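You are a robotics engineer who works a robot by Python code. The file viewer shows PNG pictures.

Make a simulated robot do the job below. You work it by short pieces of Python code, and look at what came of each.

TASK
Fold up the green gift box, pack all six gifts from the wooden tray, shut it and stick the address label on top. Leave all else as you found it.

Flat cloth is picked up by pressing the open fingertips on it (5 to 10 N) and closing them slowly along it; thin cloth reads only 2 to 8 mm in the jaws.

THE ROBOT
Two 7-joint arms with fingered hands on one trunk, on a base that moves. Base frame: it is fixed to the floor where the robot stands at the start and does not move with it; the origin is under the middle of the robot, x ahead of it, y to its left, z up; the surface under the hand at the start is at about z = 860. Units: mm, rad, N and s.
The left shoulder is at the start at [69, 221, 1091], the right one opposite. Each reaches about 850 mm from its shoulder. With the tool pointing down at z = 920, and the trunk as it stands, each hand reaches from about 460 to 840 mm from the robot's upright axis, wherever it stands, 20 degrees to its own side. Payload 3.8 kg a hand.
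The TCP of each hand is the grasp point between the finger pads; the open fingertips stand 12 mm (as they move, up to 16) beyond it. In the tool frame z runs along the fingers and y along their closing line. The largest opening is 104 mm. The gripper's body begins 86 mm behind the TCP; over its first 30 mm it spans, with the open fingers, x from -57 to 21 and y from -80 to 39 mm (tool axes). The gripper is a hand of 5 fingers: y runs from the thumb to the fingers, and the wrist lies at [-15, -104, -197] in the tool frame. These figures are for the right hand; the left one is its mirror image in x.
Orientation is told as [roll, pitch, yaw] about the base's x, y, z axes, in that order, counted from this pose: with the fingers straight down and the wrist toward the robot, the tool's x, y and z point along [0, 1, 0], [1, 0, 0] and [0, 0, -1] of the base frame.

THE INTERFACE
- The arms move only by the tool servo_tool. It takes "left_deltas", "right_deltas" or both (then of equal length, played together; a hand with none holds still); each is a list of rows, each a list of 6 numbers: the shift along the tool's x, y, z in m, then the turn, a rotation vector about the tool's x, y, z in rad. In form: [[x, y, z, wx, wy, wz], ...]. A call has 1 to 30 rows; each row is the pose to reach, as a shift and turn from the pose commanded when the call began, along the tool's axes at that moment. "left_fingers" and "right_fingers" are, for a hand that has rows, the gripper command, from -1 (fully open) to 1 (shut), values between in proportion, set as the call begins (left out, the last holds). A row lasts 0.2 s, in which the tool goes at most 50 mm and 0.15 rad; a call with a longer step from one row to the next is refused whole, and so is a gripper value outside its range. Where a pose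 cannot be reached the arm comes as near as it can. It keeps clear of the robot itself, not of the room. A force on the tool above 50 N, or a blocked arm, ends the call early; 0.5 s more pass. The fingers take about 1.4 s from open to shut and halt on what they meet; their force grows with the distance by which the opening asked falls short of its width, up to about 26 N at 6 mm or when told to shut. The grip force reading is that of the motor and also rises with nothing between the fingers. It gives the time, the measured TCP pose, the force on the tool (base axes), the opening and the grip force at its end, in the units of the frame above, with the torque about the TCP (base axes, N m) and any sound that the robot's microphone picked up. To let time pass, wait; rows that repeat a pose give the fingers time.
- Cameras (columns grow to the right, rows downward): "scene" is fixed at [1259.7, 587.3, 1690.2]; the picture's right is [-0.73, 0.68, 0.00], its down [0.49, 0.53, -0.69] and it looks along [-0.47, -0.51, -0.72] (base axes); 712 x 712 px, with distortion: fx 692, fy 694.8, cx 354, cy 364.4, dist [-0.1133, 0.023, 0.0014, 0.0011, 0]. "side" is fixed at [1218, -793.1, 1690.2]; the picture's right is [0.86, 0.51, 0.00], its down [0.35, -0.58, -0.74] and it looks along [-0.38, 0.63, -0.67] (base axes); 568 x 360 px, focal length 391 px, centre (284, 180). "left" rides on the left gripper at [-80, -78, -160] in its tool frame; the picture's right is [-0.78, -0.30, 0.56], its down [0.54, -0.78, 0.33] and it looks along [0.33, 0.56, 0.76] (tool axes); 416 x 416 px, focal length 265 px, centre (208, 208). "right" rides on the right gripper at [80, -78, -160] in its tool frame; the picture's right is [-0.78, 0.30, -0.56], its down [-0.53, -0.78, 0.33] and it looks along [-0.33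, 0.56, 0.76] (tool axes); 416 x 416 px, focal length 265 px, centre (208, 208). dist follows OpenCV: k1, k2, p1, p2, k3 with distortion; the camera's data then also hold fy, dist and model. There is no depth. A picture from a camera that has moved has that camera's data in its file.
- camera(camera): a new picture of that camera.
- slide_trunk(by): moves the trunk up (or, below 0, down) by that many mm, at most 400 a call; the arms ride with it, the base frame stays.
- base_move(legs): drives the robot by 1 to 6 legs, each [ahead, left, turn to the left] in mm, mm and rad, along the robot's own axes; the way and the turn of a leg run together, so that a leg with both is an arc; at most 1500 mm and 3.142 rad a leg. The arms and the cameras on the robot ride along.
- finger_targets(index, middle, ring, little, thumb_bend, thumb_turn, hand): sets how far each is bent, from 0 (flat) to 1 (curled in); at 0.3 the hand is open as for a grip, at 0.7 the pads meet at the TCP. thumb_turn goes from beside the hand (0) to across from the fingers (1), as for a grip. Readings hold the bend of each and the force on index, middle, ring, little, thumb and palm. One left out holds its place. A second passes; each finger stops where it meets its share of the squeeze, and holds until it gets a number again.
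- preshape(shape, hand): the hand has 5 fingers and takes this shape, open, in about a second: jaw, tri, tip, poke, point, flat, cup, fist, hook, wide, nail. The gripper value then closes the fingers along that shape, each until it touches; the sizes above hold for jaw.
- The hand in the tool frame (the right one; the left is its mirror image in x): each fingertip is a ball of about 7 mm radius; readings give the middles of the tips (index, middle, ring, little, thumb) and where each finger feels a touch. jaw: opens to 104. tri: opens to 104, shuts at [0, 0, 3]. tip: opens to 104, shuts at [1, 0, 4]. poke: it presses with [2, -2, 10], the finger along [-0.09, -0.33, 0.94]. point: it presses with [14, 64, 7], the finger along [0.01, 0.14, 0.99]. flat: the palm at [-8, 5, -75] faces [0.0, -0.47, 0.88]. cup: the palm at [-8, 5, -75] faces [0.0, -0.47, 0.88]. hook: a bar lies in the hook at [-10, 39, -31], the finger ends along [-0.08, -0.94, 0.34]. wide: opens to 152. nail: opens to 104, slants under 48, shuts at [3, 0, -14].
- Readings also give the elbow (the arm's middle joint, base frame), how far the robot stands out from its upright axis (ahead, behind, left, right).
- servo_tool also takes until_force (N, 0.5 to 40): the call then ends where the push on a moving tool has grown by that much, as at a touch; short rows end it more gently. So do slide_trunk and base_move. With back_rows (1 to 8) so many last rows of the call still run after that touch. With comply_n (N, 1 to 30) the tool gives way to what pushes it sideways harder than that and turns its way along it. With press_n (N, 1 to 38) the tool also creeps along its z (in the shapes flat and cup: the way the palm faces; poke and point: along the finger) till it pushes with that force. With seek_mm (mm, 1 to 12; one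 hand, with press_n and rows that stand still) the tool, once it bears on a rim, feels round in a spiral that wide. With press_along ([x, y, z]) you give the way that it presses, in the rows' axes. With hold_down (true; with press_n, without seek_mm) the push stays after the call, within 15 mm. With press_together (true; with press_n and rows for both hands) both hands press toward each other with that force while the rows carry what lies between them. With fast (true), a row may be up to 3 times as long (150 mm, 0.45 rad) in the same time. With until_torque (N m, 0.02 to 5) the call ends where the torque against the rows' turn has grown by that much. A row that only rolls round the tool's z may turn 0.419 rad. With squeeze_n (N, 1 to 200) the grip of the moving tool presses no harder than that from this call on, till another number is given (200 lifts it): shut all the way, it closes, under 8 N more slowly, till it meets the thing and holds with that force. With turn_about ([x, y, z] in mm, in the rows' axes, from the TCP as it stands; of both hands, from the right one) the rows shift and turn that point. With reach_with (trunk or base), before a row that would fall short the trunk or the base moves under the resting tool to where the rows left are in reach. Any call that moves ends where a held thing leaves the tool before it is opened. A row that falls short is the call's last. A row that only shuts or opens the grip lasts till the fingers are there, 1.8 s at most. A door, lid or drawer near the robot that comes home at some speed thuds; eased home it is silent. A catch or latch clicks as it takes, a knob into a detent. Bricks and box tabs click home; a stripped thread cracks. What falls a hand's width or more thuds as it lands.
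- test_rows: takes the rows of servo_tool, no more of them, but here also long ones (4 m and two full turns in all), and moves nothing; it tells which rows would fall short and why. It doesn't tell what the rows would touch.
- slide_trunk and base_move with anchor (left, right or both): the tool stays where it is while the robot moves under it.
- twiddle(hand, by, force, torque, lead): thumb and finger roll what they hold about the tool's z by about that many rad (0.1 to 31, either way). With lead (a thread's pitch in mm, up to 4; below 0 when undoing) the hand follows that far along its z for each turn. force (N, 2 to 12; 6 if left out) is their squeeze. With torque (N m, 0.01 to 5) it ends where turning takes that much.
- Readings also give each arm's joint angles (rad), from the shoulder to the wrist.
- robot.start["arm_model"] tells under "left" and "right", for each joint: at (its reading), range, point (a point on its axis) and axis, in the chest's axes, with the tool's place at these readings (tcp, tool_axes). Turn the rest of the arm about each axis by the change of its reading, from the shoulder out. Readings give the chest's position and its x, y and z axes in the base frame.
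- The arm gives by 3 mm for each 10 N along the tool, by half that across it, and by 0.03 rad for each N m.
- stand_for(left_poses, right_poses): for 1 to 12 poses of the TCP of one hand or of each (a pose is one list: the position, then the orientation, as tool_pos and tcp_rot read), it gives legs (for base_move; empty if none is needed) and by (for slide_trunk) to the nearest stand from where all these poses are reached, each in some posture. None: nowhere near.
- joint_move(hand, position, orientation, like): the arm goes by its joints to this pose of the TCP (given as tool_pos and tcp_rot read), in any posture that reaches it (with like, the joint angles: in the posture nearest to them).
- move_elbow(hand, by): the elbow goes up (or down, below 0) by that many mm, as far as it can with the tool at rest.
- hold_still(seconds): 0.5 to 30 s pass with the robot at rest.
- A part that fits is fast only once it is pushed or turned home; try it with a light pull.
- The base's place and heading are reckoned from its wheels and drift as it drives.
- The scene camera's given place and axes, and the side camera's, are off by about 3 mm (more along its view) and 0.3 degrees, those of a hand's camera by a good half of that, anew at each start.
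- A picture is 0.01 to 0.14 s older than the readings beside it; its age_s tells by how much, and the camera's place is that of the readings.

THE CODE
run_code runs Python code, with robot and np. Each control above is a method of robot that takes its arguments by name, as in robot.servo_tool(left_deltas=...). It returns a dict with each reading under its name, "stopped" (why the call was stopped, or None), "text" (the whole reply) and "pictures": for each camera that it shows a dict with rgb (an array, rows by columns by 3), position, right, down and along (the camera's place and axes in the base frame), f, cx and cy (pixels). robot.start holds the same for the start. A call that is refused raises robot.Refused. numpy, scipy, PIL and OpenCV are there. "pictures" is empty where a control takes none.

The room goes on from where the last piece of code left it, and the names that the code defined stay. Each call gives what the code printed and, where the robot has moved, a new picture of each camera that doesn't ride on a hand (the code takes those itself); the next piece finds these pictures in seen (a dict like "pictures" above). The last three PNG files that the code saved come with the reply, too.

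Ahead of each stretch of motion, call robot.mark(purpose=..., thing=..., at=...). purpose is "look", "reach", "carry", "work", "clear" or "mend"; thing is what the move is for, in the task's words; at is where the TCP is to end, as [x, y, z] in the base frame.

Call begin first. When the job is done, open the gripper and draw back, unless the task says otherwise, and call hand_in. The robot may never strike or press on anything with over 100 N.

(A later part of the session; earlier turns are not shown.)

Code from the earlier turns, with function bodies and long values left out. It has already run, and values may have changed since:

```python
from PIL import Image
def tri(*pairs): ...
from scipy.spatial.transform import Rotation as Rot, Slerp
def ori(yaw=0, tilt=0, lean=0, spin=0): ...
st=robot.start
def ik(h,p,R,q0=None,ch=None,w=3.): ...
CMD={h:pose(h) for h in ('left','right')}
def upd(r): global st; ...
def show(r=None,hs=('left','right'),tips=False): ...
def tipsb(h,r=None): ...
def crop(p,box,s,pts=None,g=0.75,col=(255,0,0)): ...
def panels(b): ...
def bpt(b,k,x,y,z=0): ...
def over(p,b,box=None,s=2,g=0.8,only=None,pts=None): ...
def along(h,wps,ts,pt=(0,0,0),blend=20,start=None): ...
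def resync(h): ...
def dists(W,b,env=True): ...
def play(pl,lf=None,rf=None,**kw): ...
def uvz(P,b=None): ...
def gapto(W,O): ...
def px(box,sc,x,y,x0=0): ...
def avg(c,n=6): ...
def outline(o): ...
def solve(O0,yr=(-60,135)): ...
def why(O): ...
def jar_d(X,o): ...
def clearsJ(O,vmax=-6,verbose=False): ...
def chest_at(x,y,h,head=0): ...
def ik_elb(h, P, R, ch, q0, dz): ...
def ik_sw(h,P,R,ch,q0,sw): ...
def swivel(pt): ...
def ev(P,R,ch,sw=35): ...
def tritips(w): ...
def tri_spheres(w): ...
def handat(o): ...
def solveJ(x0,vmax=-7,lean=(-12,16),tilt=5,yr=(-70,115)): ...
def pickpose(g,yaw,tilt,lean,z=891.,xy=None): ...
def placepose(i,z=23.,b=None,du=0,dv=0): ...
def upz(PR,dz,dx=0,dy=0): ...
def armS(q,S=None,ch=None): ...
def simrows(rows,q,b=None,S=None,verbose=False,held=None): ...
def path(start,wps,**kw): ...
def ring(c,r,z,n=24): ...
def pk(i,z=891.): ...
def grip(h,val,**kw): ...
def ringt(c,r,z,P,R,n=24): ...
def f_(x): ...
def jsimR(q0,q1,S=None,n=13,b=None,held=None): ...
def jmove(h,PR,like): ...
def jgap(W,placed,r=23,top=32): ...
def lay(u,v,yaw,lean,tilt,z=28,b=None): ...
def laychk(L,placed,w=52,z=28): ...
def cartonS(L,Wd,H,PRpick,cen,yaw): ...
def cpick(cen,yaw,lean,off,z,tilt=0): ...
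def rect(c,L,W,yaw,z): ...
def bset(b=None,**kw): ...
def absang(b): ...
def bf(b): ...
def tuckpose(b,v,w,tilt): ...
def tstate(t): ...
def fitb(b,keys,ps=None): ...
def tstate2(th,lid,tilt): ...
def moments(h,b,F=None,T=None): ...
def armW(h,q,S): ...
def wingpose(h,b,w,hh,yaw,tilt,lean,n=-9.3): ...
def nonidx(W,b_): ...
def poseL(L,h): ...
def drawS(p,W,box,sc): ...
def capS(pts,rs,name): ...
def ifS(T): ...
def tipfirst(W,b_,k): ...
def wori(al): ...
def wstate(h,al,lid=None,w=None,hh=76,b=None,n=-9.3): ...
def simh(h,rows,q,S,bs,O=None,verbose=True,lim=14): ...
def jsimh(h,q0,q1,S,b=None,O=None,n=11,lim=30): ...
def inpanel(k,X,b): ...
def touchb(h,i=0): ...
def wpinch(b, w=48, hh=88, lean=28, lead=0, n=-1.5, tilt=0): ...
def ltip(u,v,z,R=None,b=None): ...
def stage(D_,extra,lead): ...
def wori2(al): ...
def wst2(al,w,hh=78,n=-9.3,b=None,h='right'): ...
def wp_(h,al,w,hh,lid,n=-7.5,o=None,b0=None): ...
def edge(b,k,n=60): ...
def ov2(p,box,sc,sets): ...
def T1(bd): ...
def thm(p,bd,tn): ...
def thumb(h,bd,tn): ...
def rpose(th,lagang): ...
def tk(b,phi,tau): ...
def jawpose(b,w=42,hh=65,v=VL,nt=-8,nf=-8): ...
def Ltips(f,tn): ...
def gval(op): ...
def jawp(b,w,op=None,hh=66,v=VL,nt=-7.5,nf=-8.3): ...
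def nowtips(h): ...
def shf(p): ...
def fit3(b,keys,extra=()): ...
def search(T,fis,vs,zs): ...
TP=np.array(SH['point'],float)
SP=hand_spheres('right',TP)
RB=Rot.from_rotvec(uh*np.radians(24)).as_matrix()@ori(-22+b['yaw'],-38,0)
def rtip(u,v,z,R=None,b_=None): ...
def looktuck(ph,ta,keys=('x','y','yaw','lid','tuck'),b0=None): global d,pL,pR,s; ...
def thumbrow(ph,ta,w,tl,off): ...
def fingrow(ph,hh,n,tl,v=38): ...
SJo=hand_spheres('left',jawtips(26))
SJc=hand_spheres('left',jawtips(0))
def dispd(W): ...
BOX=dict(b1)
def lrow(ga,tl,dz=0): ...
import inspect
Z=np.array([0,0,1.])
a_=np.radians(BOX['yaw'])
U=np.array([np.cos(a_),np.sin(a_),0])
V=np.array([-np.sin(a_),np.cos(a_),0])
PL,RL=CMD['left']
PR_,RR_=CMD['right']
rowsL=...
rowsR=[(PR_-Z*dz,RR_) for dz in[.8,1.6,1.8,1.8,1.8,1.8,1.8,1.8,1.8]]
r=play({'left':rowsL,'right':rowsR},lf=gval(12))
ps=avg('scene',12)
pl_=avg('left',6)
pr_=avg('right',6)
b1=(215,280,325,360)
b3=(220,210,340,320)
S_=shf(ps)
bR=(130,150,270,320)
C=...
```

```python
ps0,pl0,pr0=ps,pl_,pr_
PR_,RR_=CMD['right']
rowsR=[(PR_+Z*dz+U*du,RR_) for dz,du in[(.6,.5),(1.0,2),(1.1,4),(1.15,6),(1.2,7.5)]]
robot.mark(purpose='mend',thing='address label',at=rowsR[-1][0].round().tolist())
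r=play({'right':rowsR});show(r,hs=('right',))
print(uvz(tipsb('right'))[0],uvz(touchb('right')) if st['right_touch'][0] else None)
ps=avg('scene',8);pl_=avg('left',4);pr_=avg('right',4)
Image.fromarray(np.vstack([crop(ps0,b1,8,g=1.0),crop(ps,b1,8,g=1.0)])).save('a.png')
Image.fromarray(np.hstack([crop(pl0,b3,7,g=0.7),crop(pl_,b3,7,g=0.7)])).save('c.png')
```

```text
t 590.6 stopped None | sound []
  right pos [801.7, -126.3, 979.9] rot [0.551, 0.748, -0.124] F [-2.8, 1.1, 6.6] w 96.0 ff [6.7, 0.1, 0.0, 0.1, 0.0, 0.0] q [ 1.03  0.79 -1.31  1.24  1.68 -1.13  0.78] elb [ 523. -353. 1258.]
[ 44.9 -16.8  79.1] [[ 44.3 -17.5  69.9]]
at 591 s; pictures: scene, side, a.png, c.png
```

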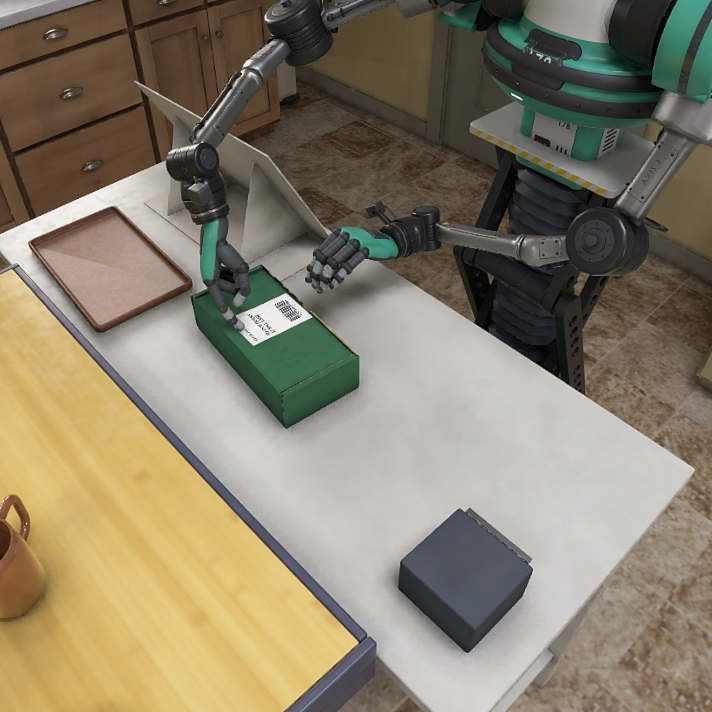

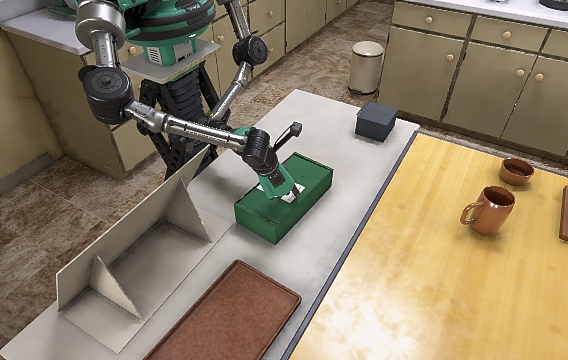

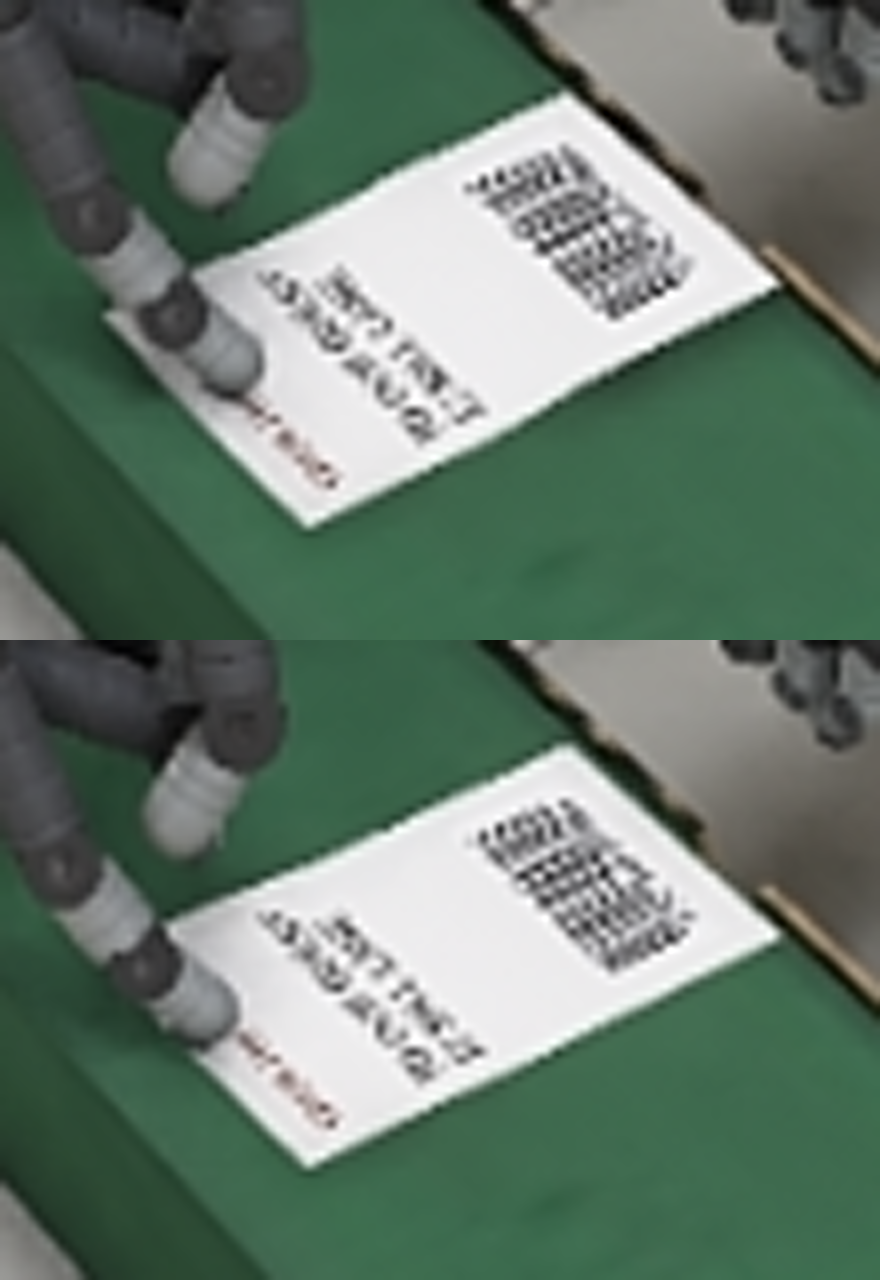

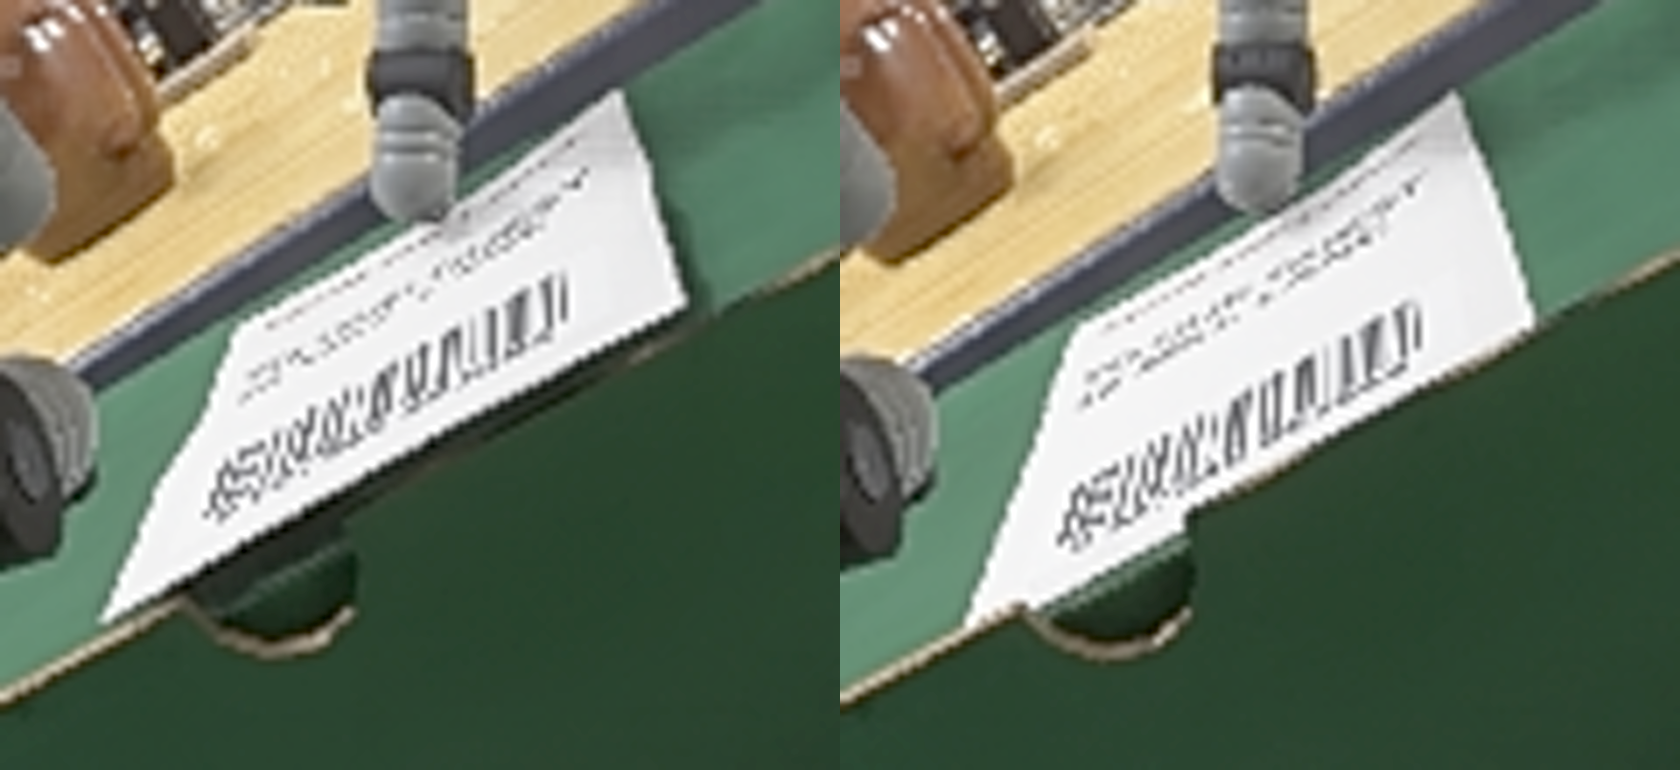

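```python
print(np.abs(ori(-22,-38,24)-RB).max())
qL=np.array(st['left_joint angles']);qR=np.array(st['right_joint angles'])
OL=armW('left',qL,SJc)[0]
def RBl(l,yw=-22,t=-38): return ori(yw,t,l)
for (u,v,l) in [(32,14,24),(32,-42,24),(-9,14,20),(-9,-42,20),(-9,-42,14),(-9,-42,8),(-48,14,14),(-48,14,8),(-48,-42,8),(-48,-42,2),(-48,-42,-4)]:
    print((u,v,l),end='');simh('right',[rtip(u,v,79,RBl(l))],qR,SP,BOX,OL,lim=10)
```

```text
0.12006622637117548
(32, 14, 24)   [788. -98. 971.] e 0.0 m 0.98 [ 1.    0.84 -1.35  1.43  1.52 -0.99  0.86] rch 507 easel 43 gap 70 idx-lid:-1
(32, -42, 24)   [ 783. -153.  971.] e 0.0 m 0.98 [ 0.98  0.94 -1.32  1.42  1.6  -1.    0.72] rch 510 easel 42 gap 89 idx-lid:-1
(-9, 14, 20)   [748. -92. 973.] e 0.0 m 0.86 [ 0.99  0.91 -1.37  1.63  1.4  -1.03  1.03] rch 470 easel 37 gap 33 idx-lid:-1
(-9, -42, 20)   [ 743. -148.  973.] e 0.0 m 0.87 [ 0.97  1.03 -1.36  1.62  1.49 -1.02  0.88] rch 472 easel 29 gap 54 idx-lid:-1
(-9, -42, 14)   [ 744. -145.  976.] e 0.0 m 0.86 [ 1.03  0.98 -1.38  1.61  1.41 -1.12  0.98] rch 472 easel 42 gap 53 idx-lid:-1
(-9, -42, 8)   [ 746. -141.  978.] e 0.0 m 0.75 [ 1.08  0.92 -1.42  1.6   1.35 -1.23  1.05] rch 476 easel 56 gap 51 idx-lid:-1
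(-48, 14, 14)   [710. -85. 976.] e 0.0 m 0.71 [ 1.    0.94 -1.4   1.78  1.29 -1.13  1.19] rch 438 easel 47 gap 0 idx-lid:-1
(-48, 14, 8)   [712. -82. 978.] e 0.0 m 0.73 [ 1.05  0.87 -1.43  1.75  1.26 -1.25  1.25] rch 444 easel 68 gap 3 idx-lid:-1
(-48, -42, 8)   [ 707. -138.  978.] e 0.0 m 0.72 [ 1.03  1.01 -1.41  1.77  1.31 -1.21  1.13] rch 440 easel 40 gap 21 idx-lid:-1
(-48, -42, 2)   [ 708. -134.  980.] e 0.0 m 0.65 [ 1.08  0.94 -1.44  1.74  1.27 -1.33  1.19] rch 446 easel 58 gap 19 idx-lid:-1
(-48, -42, -4)   [ 710. -130.  981.] e 0.0 m 0.55 [ 1.13  0.86 -1.48  1.7   1.24 -1.43  1.24] rch 455 easel 74 gap 16 idx-lid:-1
at 591 s; pictures: none, as the robot has not moved
```

```python
PR_,RR_=CMD['right'];PL,RL=CMD['left']
def Rl(dl): return Rot.from_rotvec(-U*np.radians(dl)).as_matrix()@RR_
t0=uvz(PR_+RR_@TP[0])[0];print('cmd tip',t0)
def zl(u): return t0[2]+(u-t0[0])*0.03
Lend=(np.array([715,115,1045.]),ori(0,50,0))
rowsL=path((PL,RL),[Lend],v=36);n=len(rowsL);print(n)
rowsRa=along('right',[rtip(36,-24,zl(36),Rl(1)),rtip(28,-37,zl(28),Rl(3))],np.linspace(0,1,n+1)[1:],pt=TP[0],blend=8)
OR=armW('right',qR,SP)[0]
qL2=simh('left',rowsL,qL,SJo,BOX,OR)
OL2=armW('left',qL2,SJo)[0]
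qR2=simh('right',rowsRa,qR,SP,BOX,OL2,lim=8)
loop=[rtip(-9,-37,zl(-9),Rl(11)),rtip(-52,-37,zl(-52),Rl(19)),rtip(-52,10,zl(-52),Rl(16)),rtip(32,10,zl(32),Rl(10))]
rowsRb=along('right',loop,np.linspace(0,1,27)[1:],pt=TP[0],blend=14,start=rowsRa[-1])
print([uvz(P+R@TP[0])[0].round().tolist() for P,R in rowsRb])
_=simh('right',rowsRb[::2],qR2,SP,BOX,OL2,lim=8)
```

```text
cmd tip [ 45.9 -17.5  78.2]
8
   [718. -76. 981.] e 0.0 m 0.43 [ 0.49  0.05 -1.62  1.36 -1.19 -1.44  1.82] rch 520 easel 96 gap 97 
   [718. -48. 990.] e 0.0 m 0.53 [ 0.49  0.15 -1.61  1.5  -1.16 -1.45  1.78] rch 495 easel 121 gap 110 
   [ 717.  -15. 1001.] e 0.0 m 0.52 [ 0.49  0.27 -1.59  1.65 -1.13 -1.45  1.74] rch 466 easel 151 gap 131 
   [ 717.   17. 1012.] e 0.0 m 0.52 [ 0.5   0.38 -1.58  1.78 -1.1  -1.46  1.72] rch 437 easel 181 gap 157 
   [ 716.   50. 1023.] e 0.0 m 0.52 [ 0.5   0.49 -1.56  1.9  -1.07 -1.46  1.7 ] rch 410 easel 212 gap 185 
   [ 716.   82. 1034.] e 0.0 m 0.47 [ 0.5   0.6  -1.54  2.01 -1.03 -1.45  1.69] rch 384 easel 243 gap 215 
   [ 715.  105. 1042.] e 0.0 m 0.40 [ 0.51  0.68 -1.52  2.08 -1.   -1.44  1.69] rch 366 easel 264 gap 237 
   [ 715.  115. 1045.] e 0.0 m 0.37 [ 0.51  0.71 -1.52  2.11 -0.99 -1.44  1.7 ] rch 358 easel 273 gap 246 
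   [ 794. -129.  983.] e 0.0 m 0.85 [ 1.02  0.83 -1.31  1.29  1.67 -1.13  0.8 ] rch 531 easel 53 gap 246 idx-lid:3
   [ 785. -130.  988.] e 0.0 m 0.85 [ 1.02  0.87 -1.32  1.35  1.66 -1.12  0.83] rch 521 easel 56 gap 243 
   [ 776. -132.  994.] e 0.0 m 0.85 [ 1.02  0.9  -1.32  1.41  1.66 -1.12  0.85] rch 511 easel 58 gap 240 
   [ 767. -133.  999.] e 0.0 m 0.86 [ 1.02  0.94 -1.32  1.47  1.65 -1.12  0.88] rch 501 easel 60 gap 238 
   [ 758. -135. 1005.] e 0.0 m 0.86 [ 1.02  0.98 -1.32  1.52  1.65 -1.12  0.9 ] rch 491 easel 58 gap 236 
   [ 749. -136. 1010.] e 0.0 m 0.86 [ 1.01  1.01 -1.31  1.57  1.65 -1.12  0.92] rch 481 easel 56 gap 235 
   [ 740. -139. 1014.] e 0.0 m 0.85 [ 1.01  1.04 -1.32  1.62  1.64 -1.12  0.94] rch 471 easel 49 gap 236 
   [ 732. -147. 1015.] e 0.0 m 0.83 [ 1.02  1.07 -1.32  1.66  1.62 -1.13  0.96] rch 464 easel 42 gap 241 
[[-30.0, -44.0, 115.0], [-37.0, -43.0, 115.0], [-44.0, -42.0, 114.0], [-51.0, -41.0, 114.0], [-58.0, -40.0, 114.0], [-66.0, -39.0, 114.0], [-73.0, -38.0, 114.0], [-81.0, -37.0, 114.0], [-88.0, -36.0, 114.0], [-96.0, -34.0, 113.0], [-101.0, -29.0, 113.0], [-103.0, -22.0, 113.0], [-103.0, -14.0, 113.0], [-103.0, -5.0, 113.0], [-102.0, 3.0, 113.0], [-97.0, 9.0, 113.0], [-89.0, 10.0, 114.0], [-82.0, 10.0, 114.0], [-74.0, 9.0, 114.0], [-66.0, 9.0, 114.0], [-58.0, 8.0, 114.0], [-50.0, 8.0, 115.0], [-42.0, 8.0, 115.0], [-35.0, 7.0, 115.0], [-27.0, 7.0, 115.0], [-19.0, 7.0, 116.0]]
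   [ 726. -144. 1015.] e 0.0 m 0.79 [ 1.02  1.08 -1.33  1.69  1.58 -1.14  1.01] rch 456 easel 39 gap 237 
   [ 712. -139. 1015.] e 0.0 m 0.71 [ 1.03  1.1  -1.35  1.77  1.52 -1.17  1.09] rch 440 easel 34 gap 229 
   [ 698. -134. 1015.] e 0.0 m 0.64 [ 1.04  1.1  -1.37  1.84  1.45 -1.2   1.18] rch 424 easel 30 gap 219 
   [ 684. -129. 1015.] e 0.0 m 0.58 [ 1.05  1.11 -1.38  1.91  1.39 -1.23  1.26] rch 408 easel 31 gap 203 
   [ 669. -124. 1014.] e 0.0 m 0.51 [ 1.06  1.11 -1.4   1.97  1.34 -1.27  1.34] rch 393 easel 36 gap 187 
   [ 657. -114. 1014.] e 0.0 m 0.47 [ 1.06  1.1  -1.41  2.02  1.29 -1.31  1.41] rch 381 easel 47 gap 169 
   [ 656.  -99. 1014.] e 0.0 m 0.46 [ 1.06  1.06 -1.41  2.02  1.28 -1.31  1.44] rch 381 easel 61 gap 157 
   [ 658.  -83. 1014.] e 0.0 m 0.47 [ 1.06  1.03 -1.41  2.01  1.28 -1.3   1.46] rch 384 easel 75 gap 148 
   [ 672.  -78. 1014.] e 0.0 m 0.53 [ 1.06  1.   -1.4   1.96  1.3  -1.28  1.43] rch 396 easel 79 gap 152 
   [ 687.  -81. 1015.] e 0.0 m 0.58 [ 1.06  0.98 -1.39  1.9   1.33 -1.27  1.38] rch 410 easel 78 gap 163 
   [ 703.  -84. 1015.] e 0.0 m 0.65 [ 1.07  0.96 -1.38  1.84  1.36 -1.26  1.33] rch 424 easel 78 gap 169 
   [ 718.  -87. 1016.] e 0.0 m 0.71 [ 1.07  0.94 -1.37  1.77  1.39 -1.25  1.28] rch 439 easel 79 gap 175 
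   [ 734.  -90. 1016.] e 0.0 m 0.73 [ 1.08  0.92 -1.36  1.7   1.42 -1.24  1.22] rch 454 easel 80 gap 181
at 591 s; pictures: none, as the robot has not moved
```

```python
def tw_(u,v,dl,dz=0): return (bpt(BOX,'base',u,v,zl(u)+dz),Rl(dl))
rowsRa=along('right',[tw_(37,-25,1),tw_(28,-37,3)],np.linspace(0,1,n+1)[1:],pt=TP[0],blend=8)
qR2=simh('right',rowsRa,qR,SP,BOX,OL2,lim=8)
print([uvz(P+R@TP[0])[0].round(1).tolist() for P,R in rowsRa])
loop=[tw_(-9,-37,11),tw_(-51,-37,19),tw_(-51,9,16),tw_(30,9,10)]
rowsRb=along('right',loop,np.linspace(0,1,29)[1:],pt=TP[0],blend=14,start=rowsRa[-1])
print([uvz(P+R@TP[0])[0].round().tolist() for P,R in rowsRb])
_=simh('right',rowsRb[::2],qR2,SP,BOX,OL2,lim=8)
```

```text
[ 801. -129.  978.] e 0.0 m 0.85 [ 1.03  0.8  -1.32  1.24  1.67 -1.13  0.78] rch 539 easel 51 gap 249 idx-lid:-2
   [ 798. -131.  978.] e 0.0 m 0.85 [ 1.02  0.81 -1.32  1.26  1.66 -1.13  0.79] rch 537 easel 51 gap 249 idx-lid:-2
   [ 795. -133.  978.] e 0.0 m 0.85 [ 1.02  0.82 -1.32  1.27  1.66 -1.13  0.79] rch 535 easel 51 gap 250 idx-lid:-2
   [ 793. -135.  978.] e 0.0 m 0.85 [ 1.02  0.83 -1.32  1.29  1.65 -1.13  0.8 ] rch 532 easel 51 gap 251 idx-lid:-2
   [ 791. -137.  978.] e 0.0 m 0.85 [ 1.02  0.84 -1.33  1.3   1.65 -1.13  0.81] rch 530 easel 52 gap 252 idx-lid:-2
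   [ 788. -139.  978.] e 0.0 m 0.85 [ 1.02  0.85 -1.33  1.31  1.64 -1.13  0.82] rch 528 easel 52 gap 253 idx-lid:-2
   [ 786. -141.  978.] e 0.0 m 0.85 [ 1.02  0.86 -1.33  1.32  1.63 -1.13  0.82] rch 526 easel 52 gap 254 idx-lid:-2
   [ 784. -143.  978.] e 0.0 m 0.85 [ 1.03  0.87 -1.33  1.34  1.63 -1.13  0.83] rch 524 easel 52 gap 255 idx-lid:-2
[[43.4, -19.6, 78.1], [40.9, -21.7, 78.0], [38.6, -24.0, 78.0], [36.3, -26.4, 77.9], [34.1, -29.0, 77.8], [32.0, -31.6, 77.8], [30.0, -34.3, 77.7], [28.0, -37.0, 77.7]]
[[22.0, -37.0, 78.0], [15.0, -37.0, 77.0], [9.0, -37.0, 77.0], [3.0, -37.0, 77.0], [-4.0, -37.0, 77.0], [-10.0, -37.0, 76.0], [-17.0, -37.0, 76.0], [-24.0, -37.0, 76.0], [-31.0, -37.0, 76.0], [-38.0, -37.0, 76.0], [-45.0, -36.0, 76.0], [-50.0, -31.0, 75.0], [-51.0, -24.0, 75.0], [-51.0, -16.0, 75.0], [-51.0, -9.0, 75.0], [-51.0, -1.0, 75.0], [-48.0, 6.0, 75.0], [-41.0, 9.0, 76.0], [-34.0, 9.0, 76.0], [-27.0, 9.0, 76.0], [-20.0, 9.0, 76.0], [-13.0, 9.0, 76.0], [-6.0, 9.0, 77.0], [2.0, 9.0, 77.0], [9.0, 9.0, 77.0], [16.0, 9.0, 77.0], [23.0, 9.0, 78.0], [30.0, 9.0, 78.0]]
   [ 778. -142.  978.] e 0.0 m 0.85 [ 1.03  0.88 -1.35  1.38  1.6  -1.13  0.87] rch 516 easel 53 gap 251 idx-lid:-3
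   [ 765. -139.  978.] e 0.0 m 0.84 [ 1.04  0.91 -1.37  1.46  1.54 -1.14  0.95] rch 502 easel 54 gap 242 idx-lid:-3
   [ 753. -136.  977.] e 0.0 m 0.82 [ 1.05  0.93 -1.39  1.53  1.48 -1.16  1.03] rch 489 easel 50 gap 234 idx-lid:-3
   [ 739. -133.  977.] e 0.0 m 0.80 [ 1.06  0.94 -1.41  1.6   1.42 -1.18  1.11] rch 474 easel 47 gap 220 idx-lid:-4
   [ 726. -130.  977.] e 0.0 m 0.77 [ 1.06  0.96 -1.43  1.67  1.37 -1.21  1.18] rch 460 easel 46 gap 204 idx-lid:-4
   [ 712. -126.  976.] e 0.0 m 0.74 [ 1.07  0.96 -1.45  1.73  1.32 -1.24  1.26] rch 447 easel 47 gap 188 idx-lid:-5
   [ 707. -113.  976.] e 0.0 m 0.73 [ 1.07  0.95 -1.46  1.76  1.3  -1.25  1.3 ] rch 443 easel 52 gap 174 idx-lid:-5
   [709. -99. 976.] e 0.0 m 0.73 [ 1.07  0.92 -1.45  1.75  1.3  -1.24  1.32] rch 444 easel 57 gap 165 idx-lid:-5
   [713. -86. 976.] e 0.0 m 0.75 [ 1.06  0.89 -1.45  1.73  1.3  -1.23  1.32] rch 448 easel 62 gap 158 idx-lid:-5
   [727. -84. 977.] e 0.0 m 0.76 [ 1.07  0.86 -1.44  1.67  1.33 -1.22  1.28] rch 461 easel 62 gap 166 idx-lid:-4
   [741. -86. 977.] e 0.0 m 0.77 [ 1.07  0.84 -1.42  1.61  1.36 -1.21  1.23] rch 474 easel 61 gap 177 idx-lid:-4
   [755. -88. 977.] e 0.0 m 0.77 [ 1.07  0.81 -1.41  1.54  1.39 -1.2   1.18] rch 487 easel 61 gap 186 idx-lid:-4
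   [769. -90. 978.] e 0.0 m 0.78 [ 1.08  0.79 -1.4   1.47  1.42 -1.2   1.13] rch 500 easel 62 gap 193 idx-lid:-3
   [783. -92. 978.] e 0.0 m 0.78 [ 1.08  0.76 -1.39  1.4   1.44 -1.2   1.07] rch 513 easel 63 gap 200 idx-lid:-3
at 591 s; pictures: none, as the robot has not moved
```

```python
robot.mark(purpose='work',thing='address label',at=rowsRa[-1][0].round().tolist())
r=play({'left':rowsL,'right':rowsRa},lf=-1);show(r)
print(uvz(tipsb('right'))[0],uvz(touchb('right')) if st['right_touch'][0] else None)
ps0=ps;ps=avg('scene',6)
b4=(185,255,370,435)
Image.fromarray(np.hstack([crop(ps0,b4,4,g=1.0),crop(ps,b4,4,g=1.0)])).save('a.png')
```

```text
t 592.7 stopped None | sound []
  left pos [716.8, 115.2, 1045.2] rot [-0.003, -0.879, 0.003] F [-0.5, 0.2, -0.4] w 96.0 ff [0.0, 0.0, 0.0, 0.0, 0.0, 0.0] q [ 0.52  0.72 -1.53  2.11 -0.99 -1.45  1.7 ] elb [ 446.  449. 1160.]
  right pos [785.6, -143.1, 981.0] rot [0.482, 0.741, -0.176] F [1.7, 0.4, 4.6] w 96.0 ff [3.7, 0.0, 0.0, 0.0, 0.0, 0.0] q [ 1.02  0.87 -1.32  1.35  1.63 -1.14  0.83] elb [ 506. -369. 1264.]
[ 29.4 -37.8  79.5] [[ 29.9 -39.3  71.3]]
at 597 s; pictures: scene, side, a.png
```

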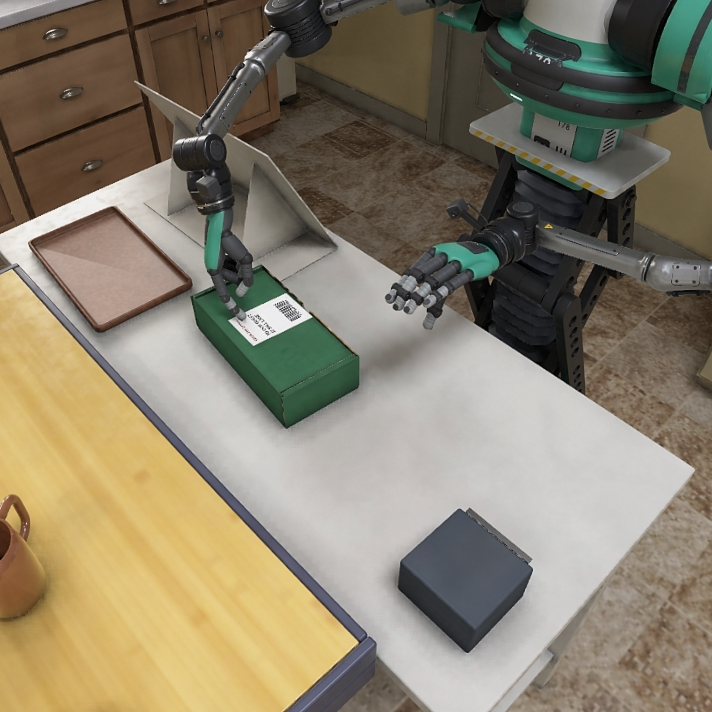

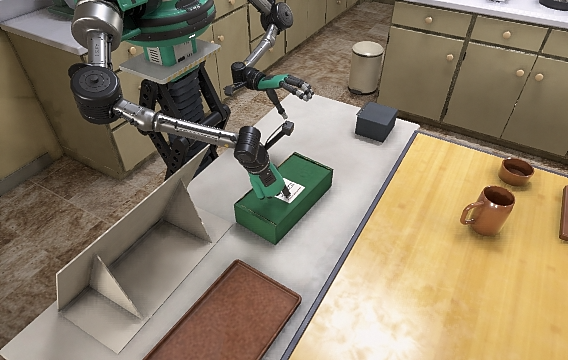

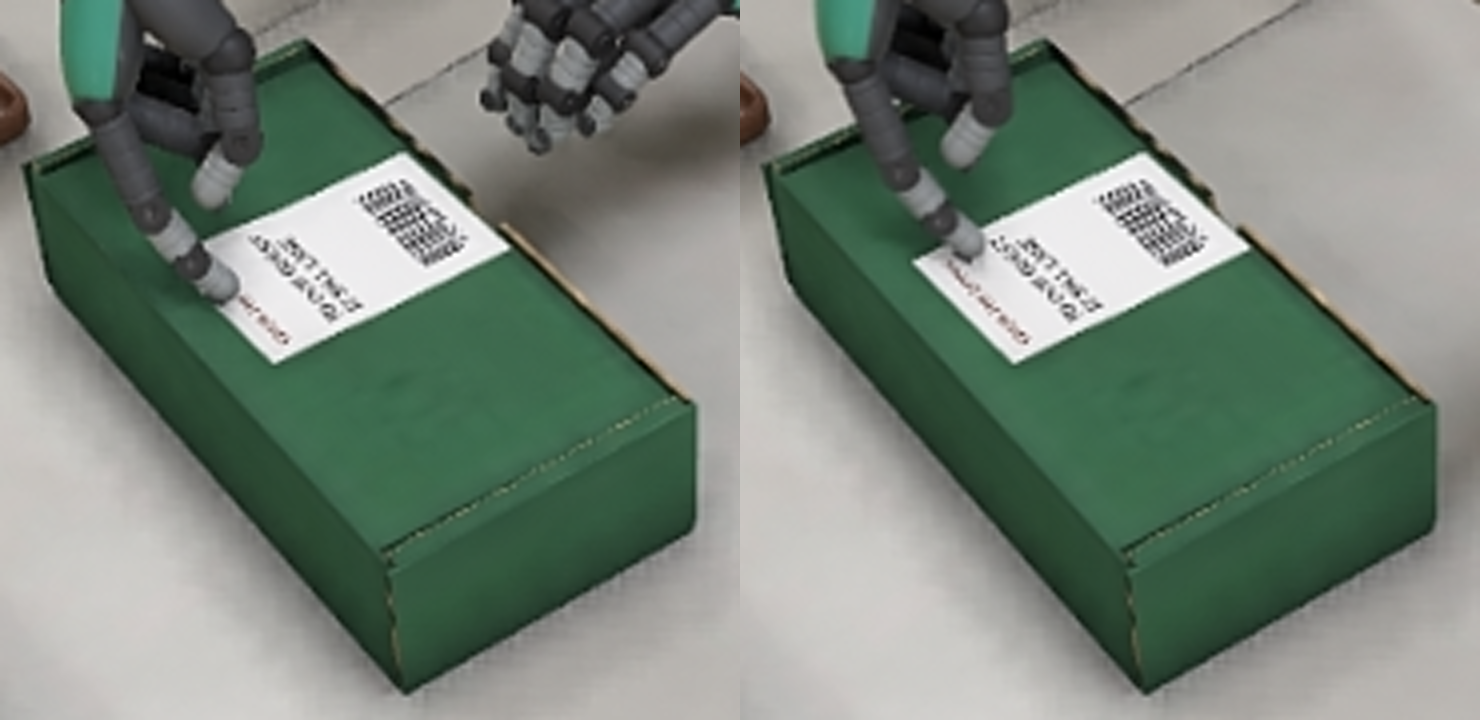

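```python
robot.mark(purpose='work',thing='address label',at=rowsRb[12][0].round().tolist())
pa=(CMD['right'][1].T@np.array([0,0,-1.])).tolist()
r=play({'right':rowsRb[:13]},press_n=6,press_along=pa);show(r,hs=('right',));print(r['text'][:700])
print(uvz(tipsb('right'))[0],uvz(touchb('right')) if st['right_touch'][0] else None)
ps0=ps;ps=avg('scene',6)
Image.fromarray(np.hstack([crop(ps0,b4,4,g=1.0),crop(ps,b4,4,g=1.0)])).save('a.png')
```

```text
t 600.5 stopped None | sound []
  right pos [709.8, -115.2, 976.1] rot [0.128, 0.669, -0.41] F [1.0, -3.1, 9.6] w 96.0 ff [9.8, 0.1, 0.0, 0.0, 0.0, 0.0] q [ 1.06  0.95 -1.44  1.76  1.27 -1.26  1.31] elb [ 496. -386. 1278.]
t: 600.5
left_tool_pos: [716.5, 114.7, 1045.2]
left_tcp_rot: [0.0, -0.883, 0.002]
left_ft_force: [-0.5, 0.7, 0.3]
left_ft_torque: [-0.01, -0.04, 0.01]
left_grip_width: 96.0
left_grip_force: 0.1
left_shape: jaw
left_bend: [0.3, 0.3, 0.3, 0.31, 0.34, 0.97]
left_finger forces: [0.0, 0.0, 0.0, 0.0, 0.0, 0.0]
left_fingertips: [[-6.0, 59.5, 2.9], [11.0, 59.3, 4.1], [27.1, 60.1, -0.1], [43.5, 56.8, -19.0], [-0.7, -59.5, 1.5]]
left_joint angles: [0.517, 0.714, -1.529, 2.108, -0.995, -1.449, 1.702]
left_elbow: [442.0, 447.4, 1157.5]
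right_tool_pos: [709.8, -115.2, 976.1]
right_tcp_rot: [0.128, 0.669, -0.41]
right_ft_force: [1.0, -3.1, 9.6]
right_ft_torque: [-0.29, -0.57, -0.15]
right_grip_width: 96.0
[-48.4 -28.2  75.4] [[-49.1 -31.1  68.1]]
at 604 s; pictures: scene, side, a.png
```

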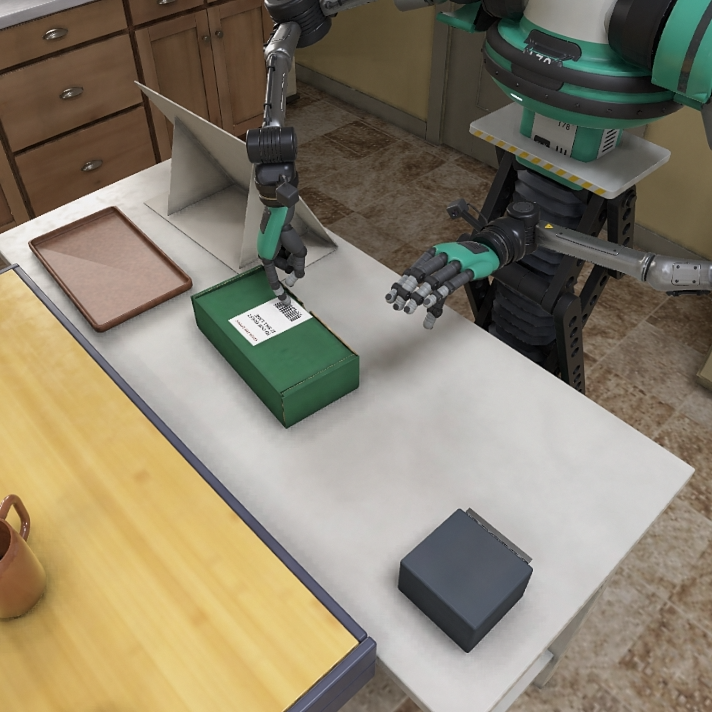

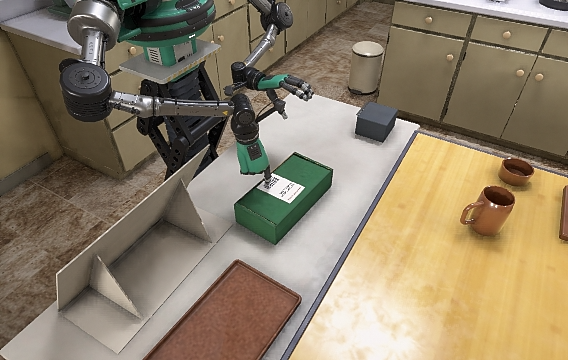

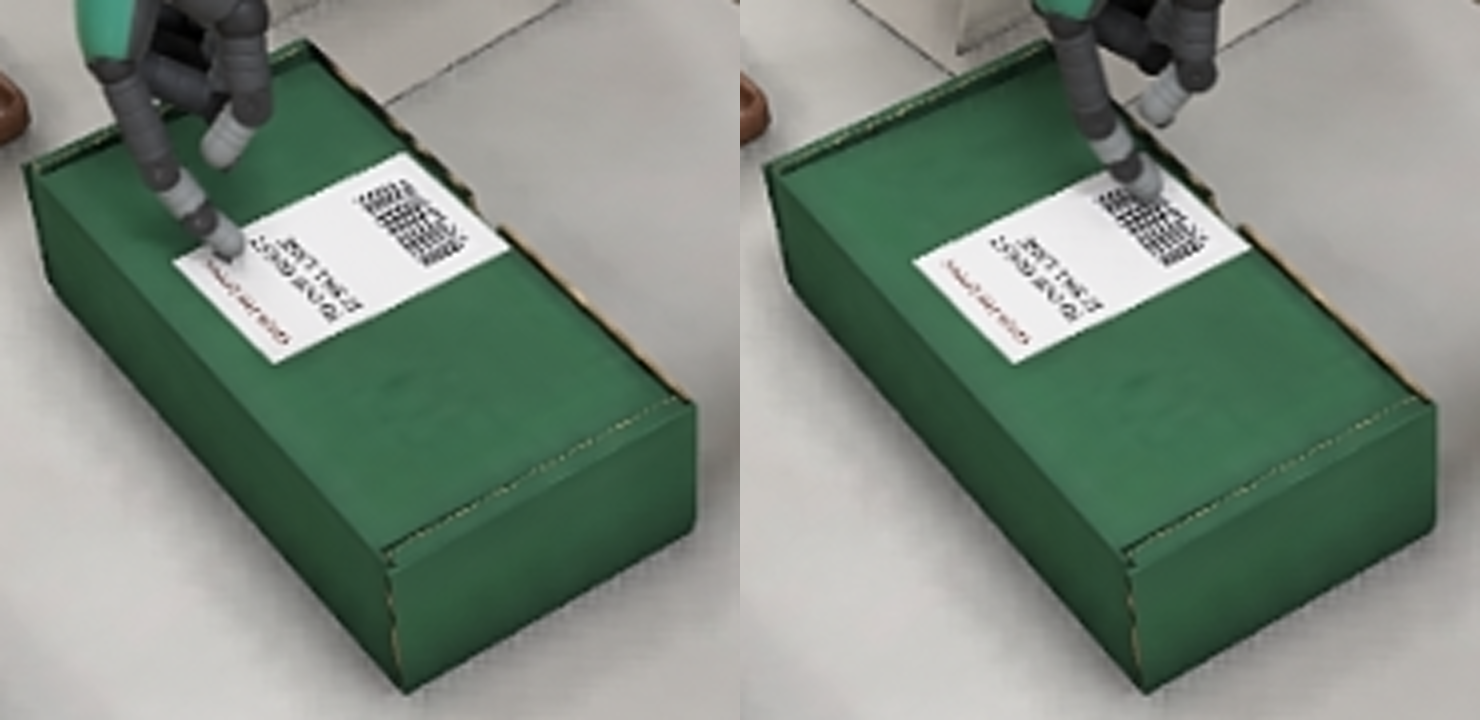

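```python
CMD['right']=rowsRb[12]
robot.mark(purpose='work',thing='address label',at=rowsRb[-1][0].round().tolist())
pa=(CMD['right'][1].T@np.array([0,0,-1.])).tolist()
r=play({'right':rowsRb[13:]},press_n=6,press_along=pa);show(r,hs=('right',))
print(uvz(tipsb('right'))[0],uvz(touchb('right')) if st['right_touch'][0] else None)
ps0=ps;ps=avg('scene',6);pl_=avg('left',3);pr_=avg('right',3)
Image.fromarray(np.hstack([crop(ps0,b4,4,g=1.0),crop(ps,b4,4,g=1.0)])).save('a.png')
Image.fromarray(np.hstack([crop(pl_,(0,0,416,416),2),crop(pr_,(0,0,416,416),2)])).save('c.png')
```

```text
t 608.8 stopped None | sound []
  right pos [789.7, -92.6, 979.5] rot [0.306, 0.72, -0.287] F [-3.3, -0.1, 8.1] w 0.0 ff [11.4, 0.0, 0.1, 0.0, 0.0, 0.0] q [ 1.06  0.74 -1.34  1.37  1.43 -1.23  1.05] elb [ 535. -340. 1258.]
[30.5  9.5 77.6] [[32.   6.5 68.5]]
at 617 s; pictures: scene, side, a.png, c.png
```

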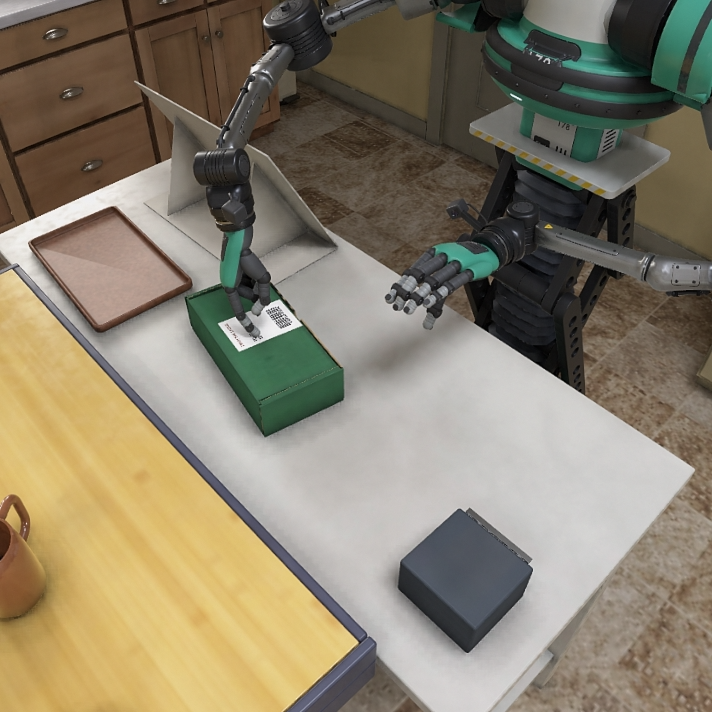

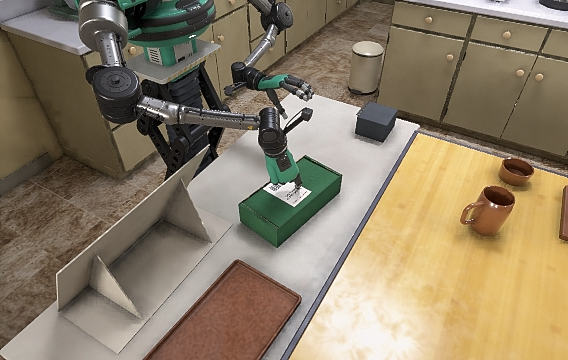

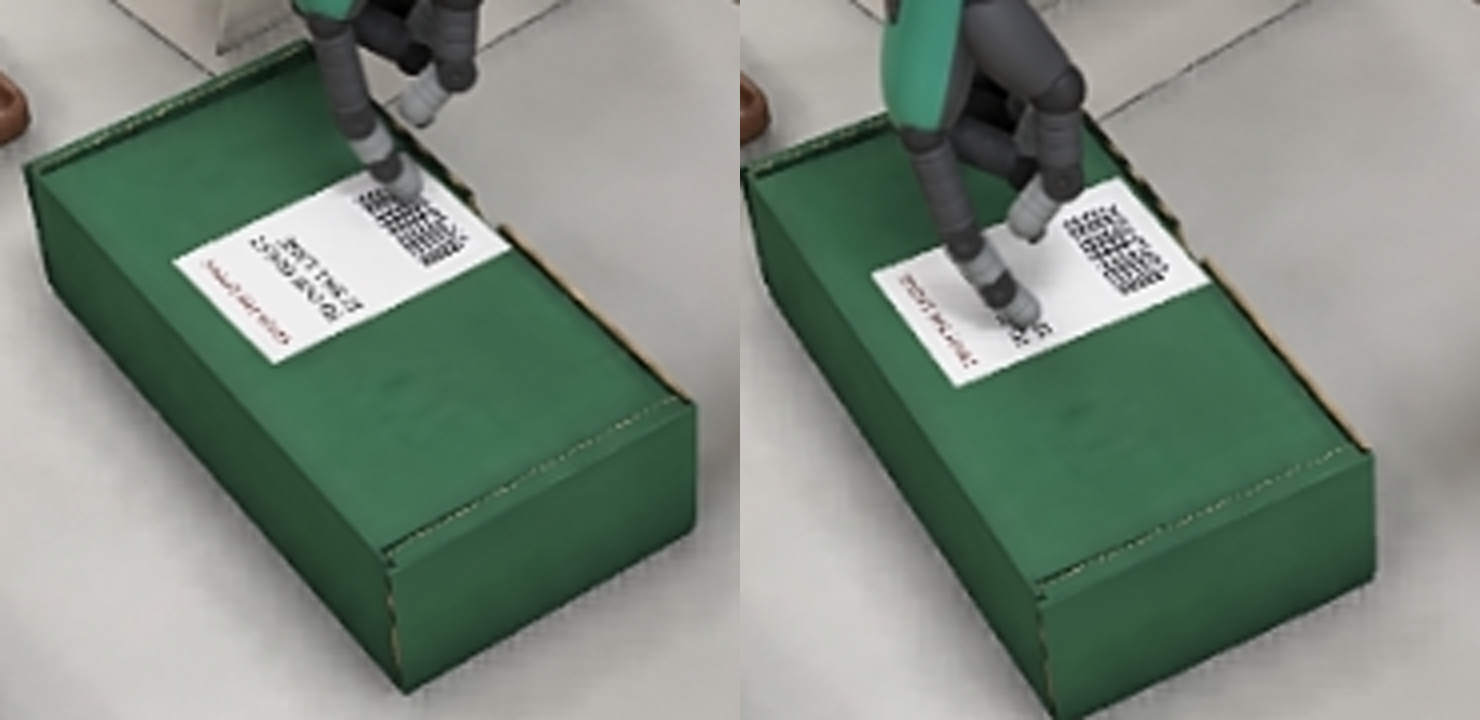

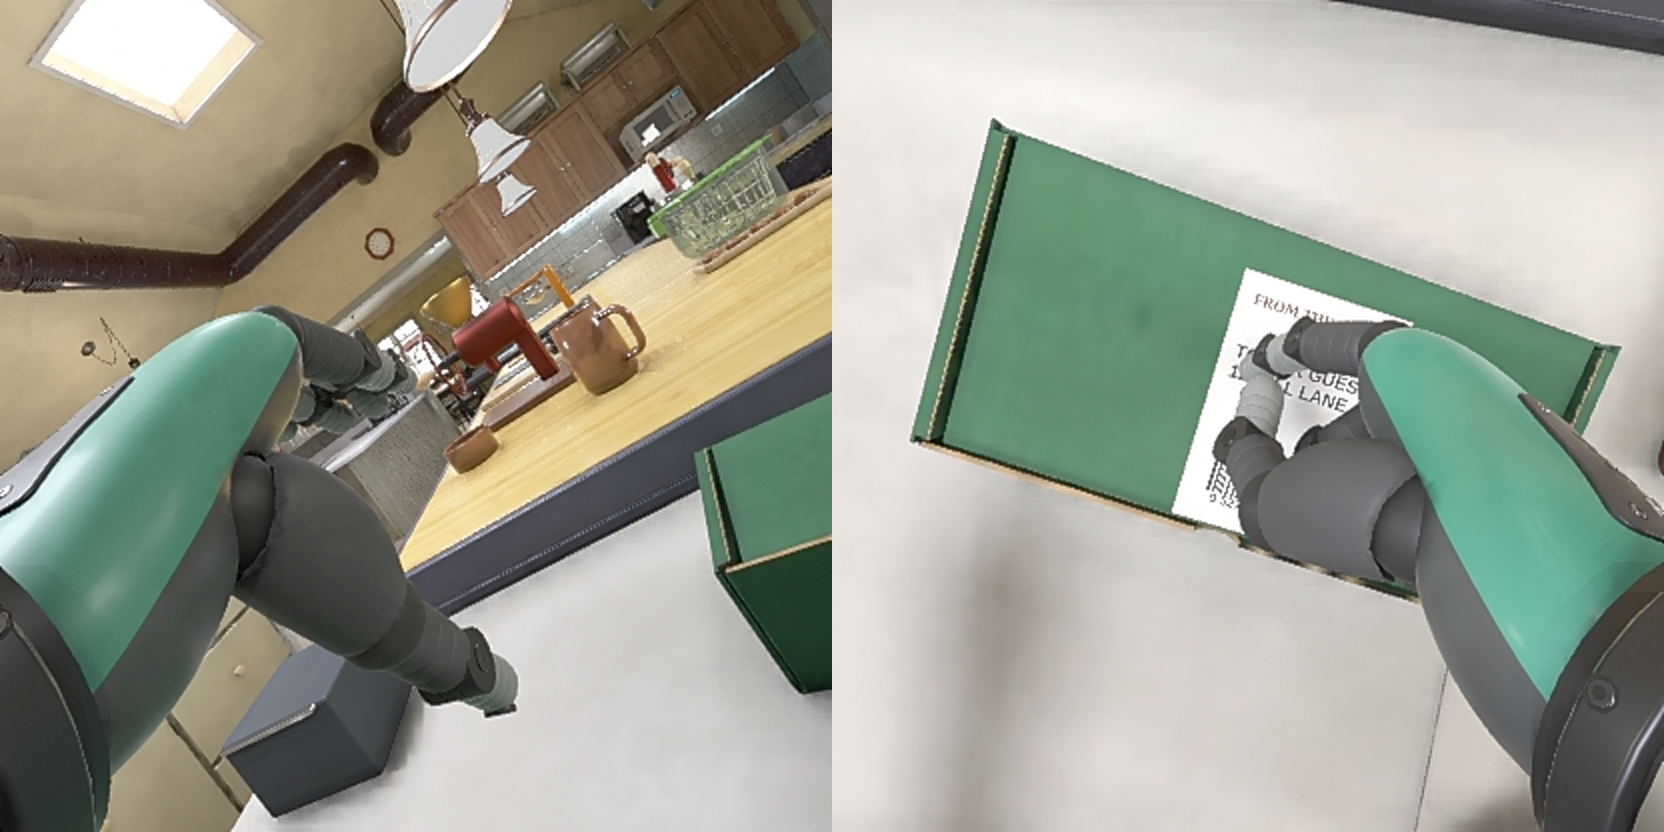

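```python
print(resync('right'))
PR_,RR_=CMD['right'];qR=np.array(st['right_joint angles'])
rows=path((PR_,RR_),[(PR_+25*Z,RR_),(PR_+np.array([-5,-15,135.]),ori(-15,-20,8))],v=32,blend=15)
qq=qR;mn=1e9
for P,R in rows:
    qq,e,a,m=ik('right',P,R,qq);W,pt=armW('right',qq,SP);mn=min(mn,dists(W,BOX)['easel'].min());assert e<1 and m>.2
Wo=armW('right',qq,SJo*[-1,1,1,1,1])[0];print(len(rows),'easel',mn,'open:',dists(Wo,BOX)['easel'].min(),dists(Wo,BOX)['lid'].min(),'gap',gapto(Wo,armW('left',np.array(st['left_joint angles']),SJo)[0]))
assert mn>40 and dists(Wo,BOX)['easel'].min()>40
robot.mark(purpose='clear',thing='green gift box',at=rows[-1][0].round().tolist())
r=play({'right':rows},rf=-1);show(r,hs=('right',))
if not r['stopped']:
    r=upd(robot.preshape(shape='jaw',hand='right'));show(r)
ps=avg('scene',8);pd_=avg('side',8);pr_=avg('right',3)
Image.fromarray(crop(ps,(170,250,365,445),5,g=1.0)).save('a.png')
Image.fromarray(crop(pd_,(220,135,360,260),7,g=1.0)).save('b.png')
Image.fromarray(crop(pr_,(0,0,416,416),2.5)).save('c.png')
```

```text
[ 0.5 -1.4 -2.7]
6 easel 71.60521794116677 open: 141.70124343564592 156.19488028295228 gap 200.11310288721154
t 621.3 stopped None | sound []
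  right pos [786.7, -110.8, 1112.2] rot [0.154, 0.354, -0.215] F [-0.2, 0.5, 0.0] w 96.1 ff [0.1, 0.1, 0.0, 0.0, 0.0, 0.0] q [ 1.26  0.93 -1.31  1.84  1.19 -1.38  1.18] elb [ 515. -382. 1318.]
t 622.6 stopped None | sound []
  left pos [715.8, 115.7, 1044.7] rot [-0.002, -0.88, 0.001] F [-0.3, 0.5, -0.2] w 96.0 ff [0.0, 0.0, 0.0, 0.0, 0.0, 0.0] q [ 0.52  0.71 -1.53  2.1  -1.   -1.45  1.71] elb [ 446.  448. 1161.]
  right pos [786.0, -109.2, 1113.2] rot [0.154, 0.356, -0.213] F [1.1, -0.7, 1.2] w 95.5 ff [0.0, 0.0, 0.0, 0.0, 0.0, 0.1] q [ 1.26  0.93 -1.31  1.84  1.19 -1.38  1.18] elb [ 515. -382. 1318.]
at 635 s; pictures: scene, side, a.png, b.png, c.png
```

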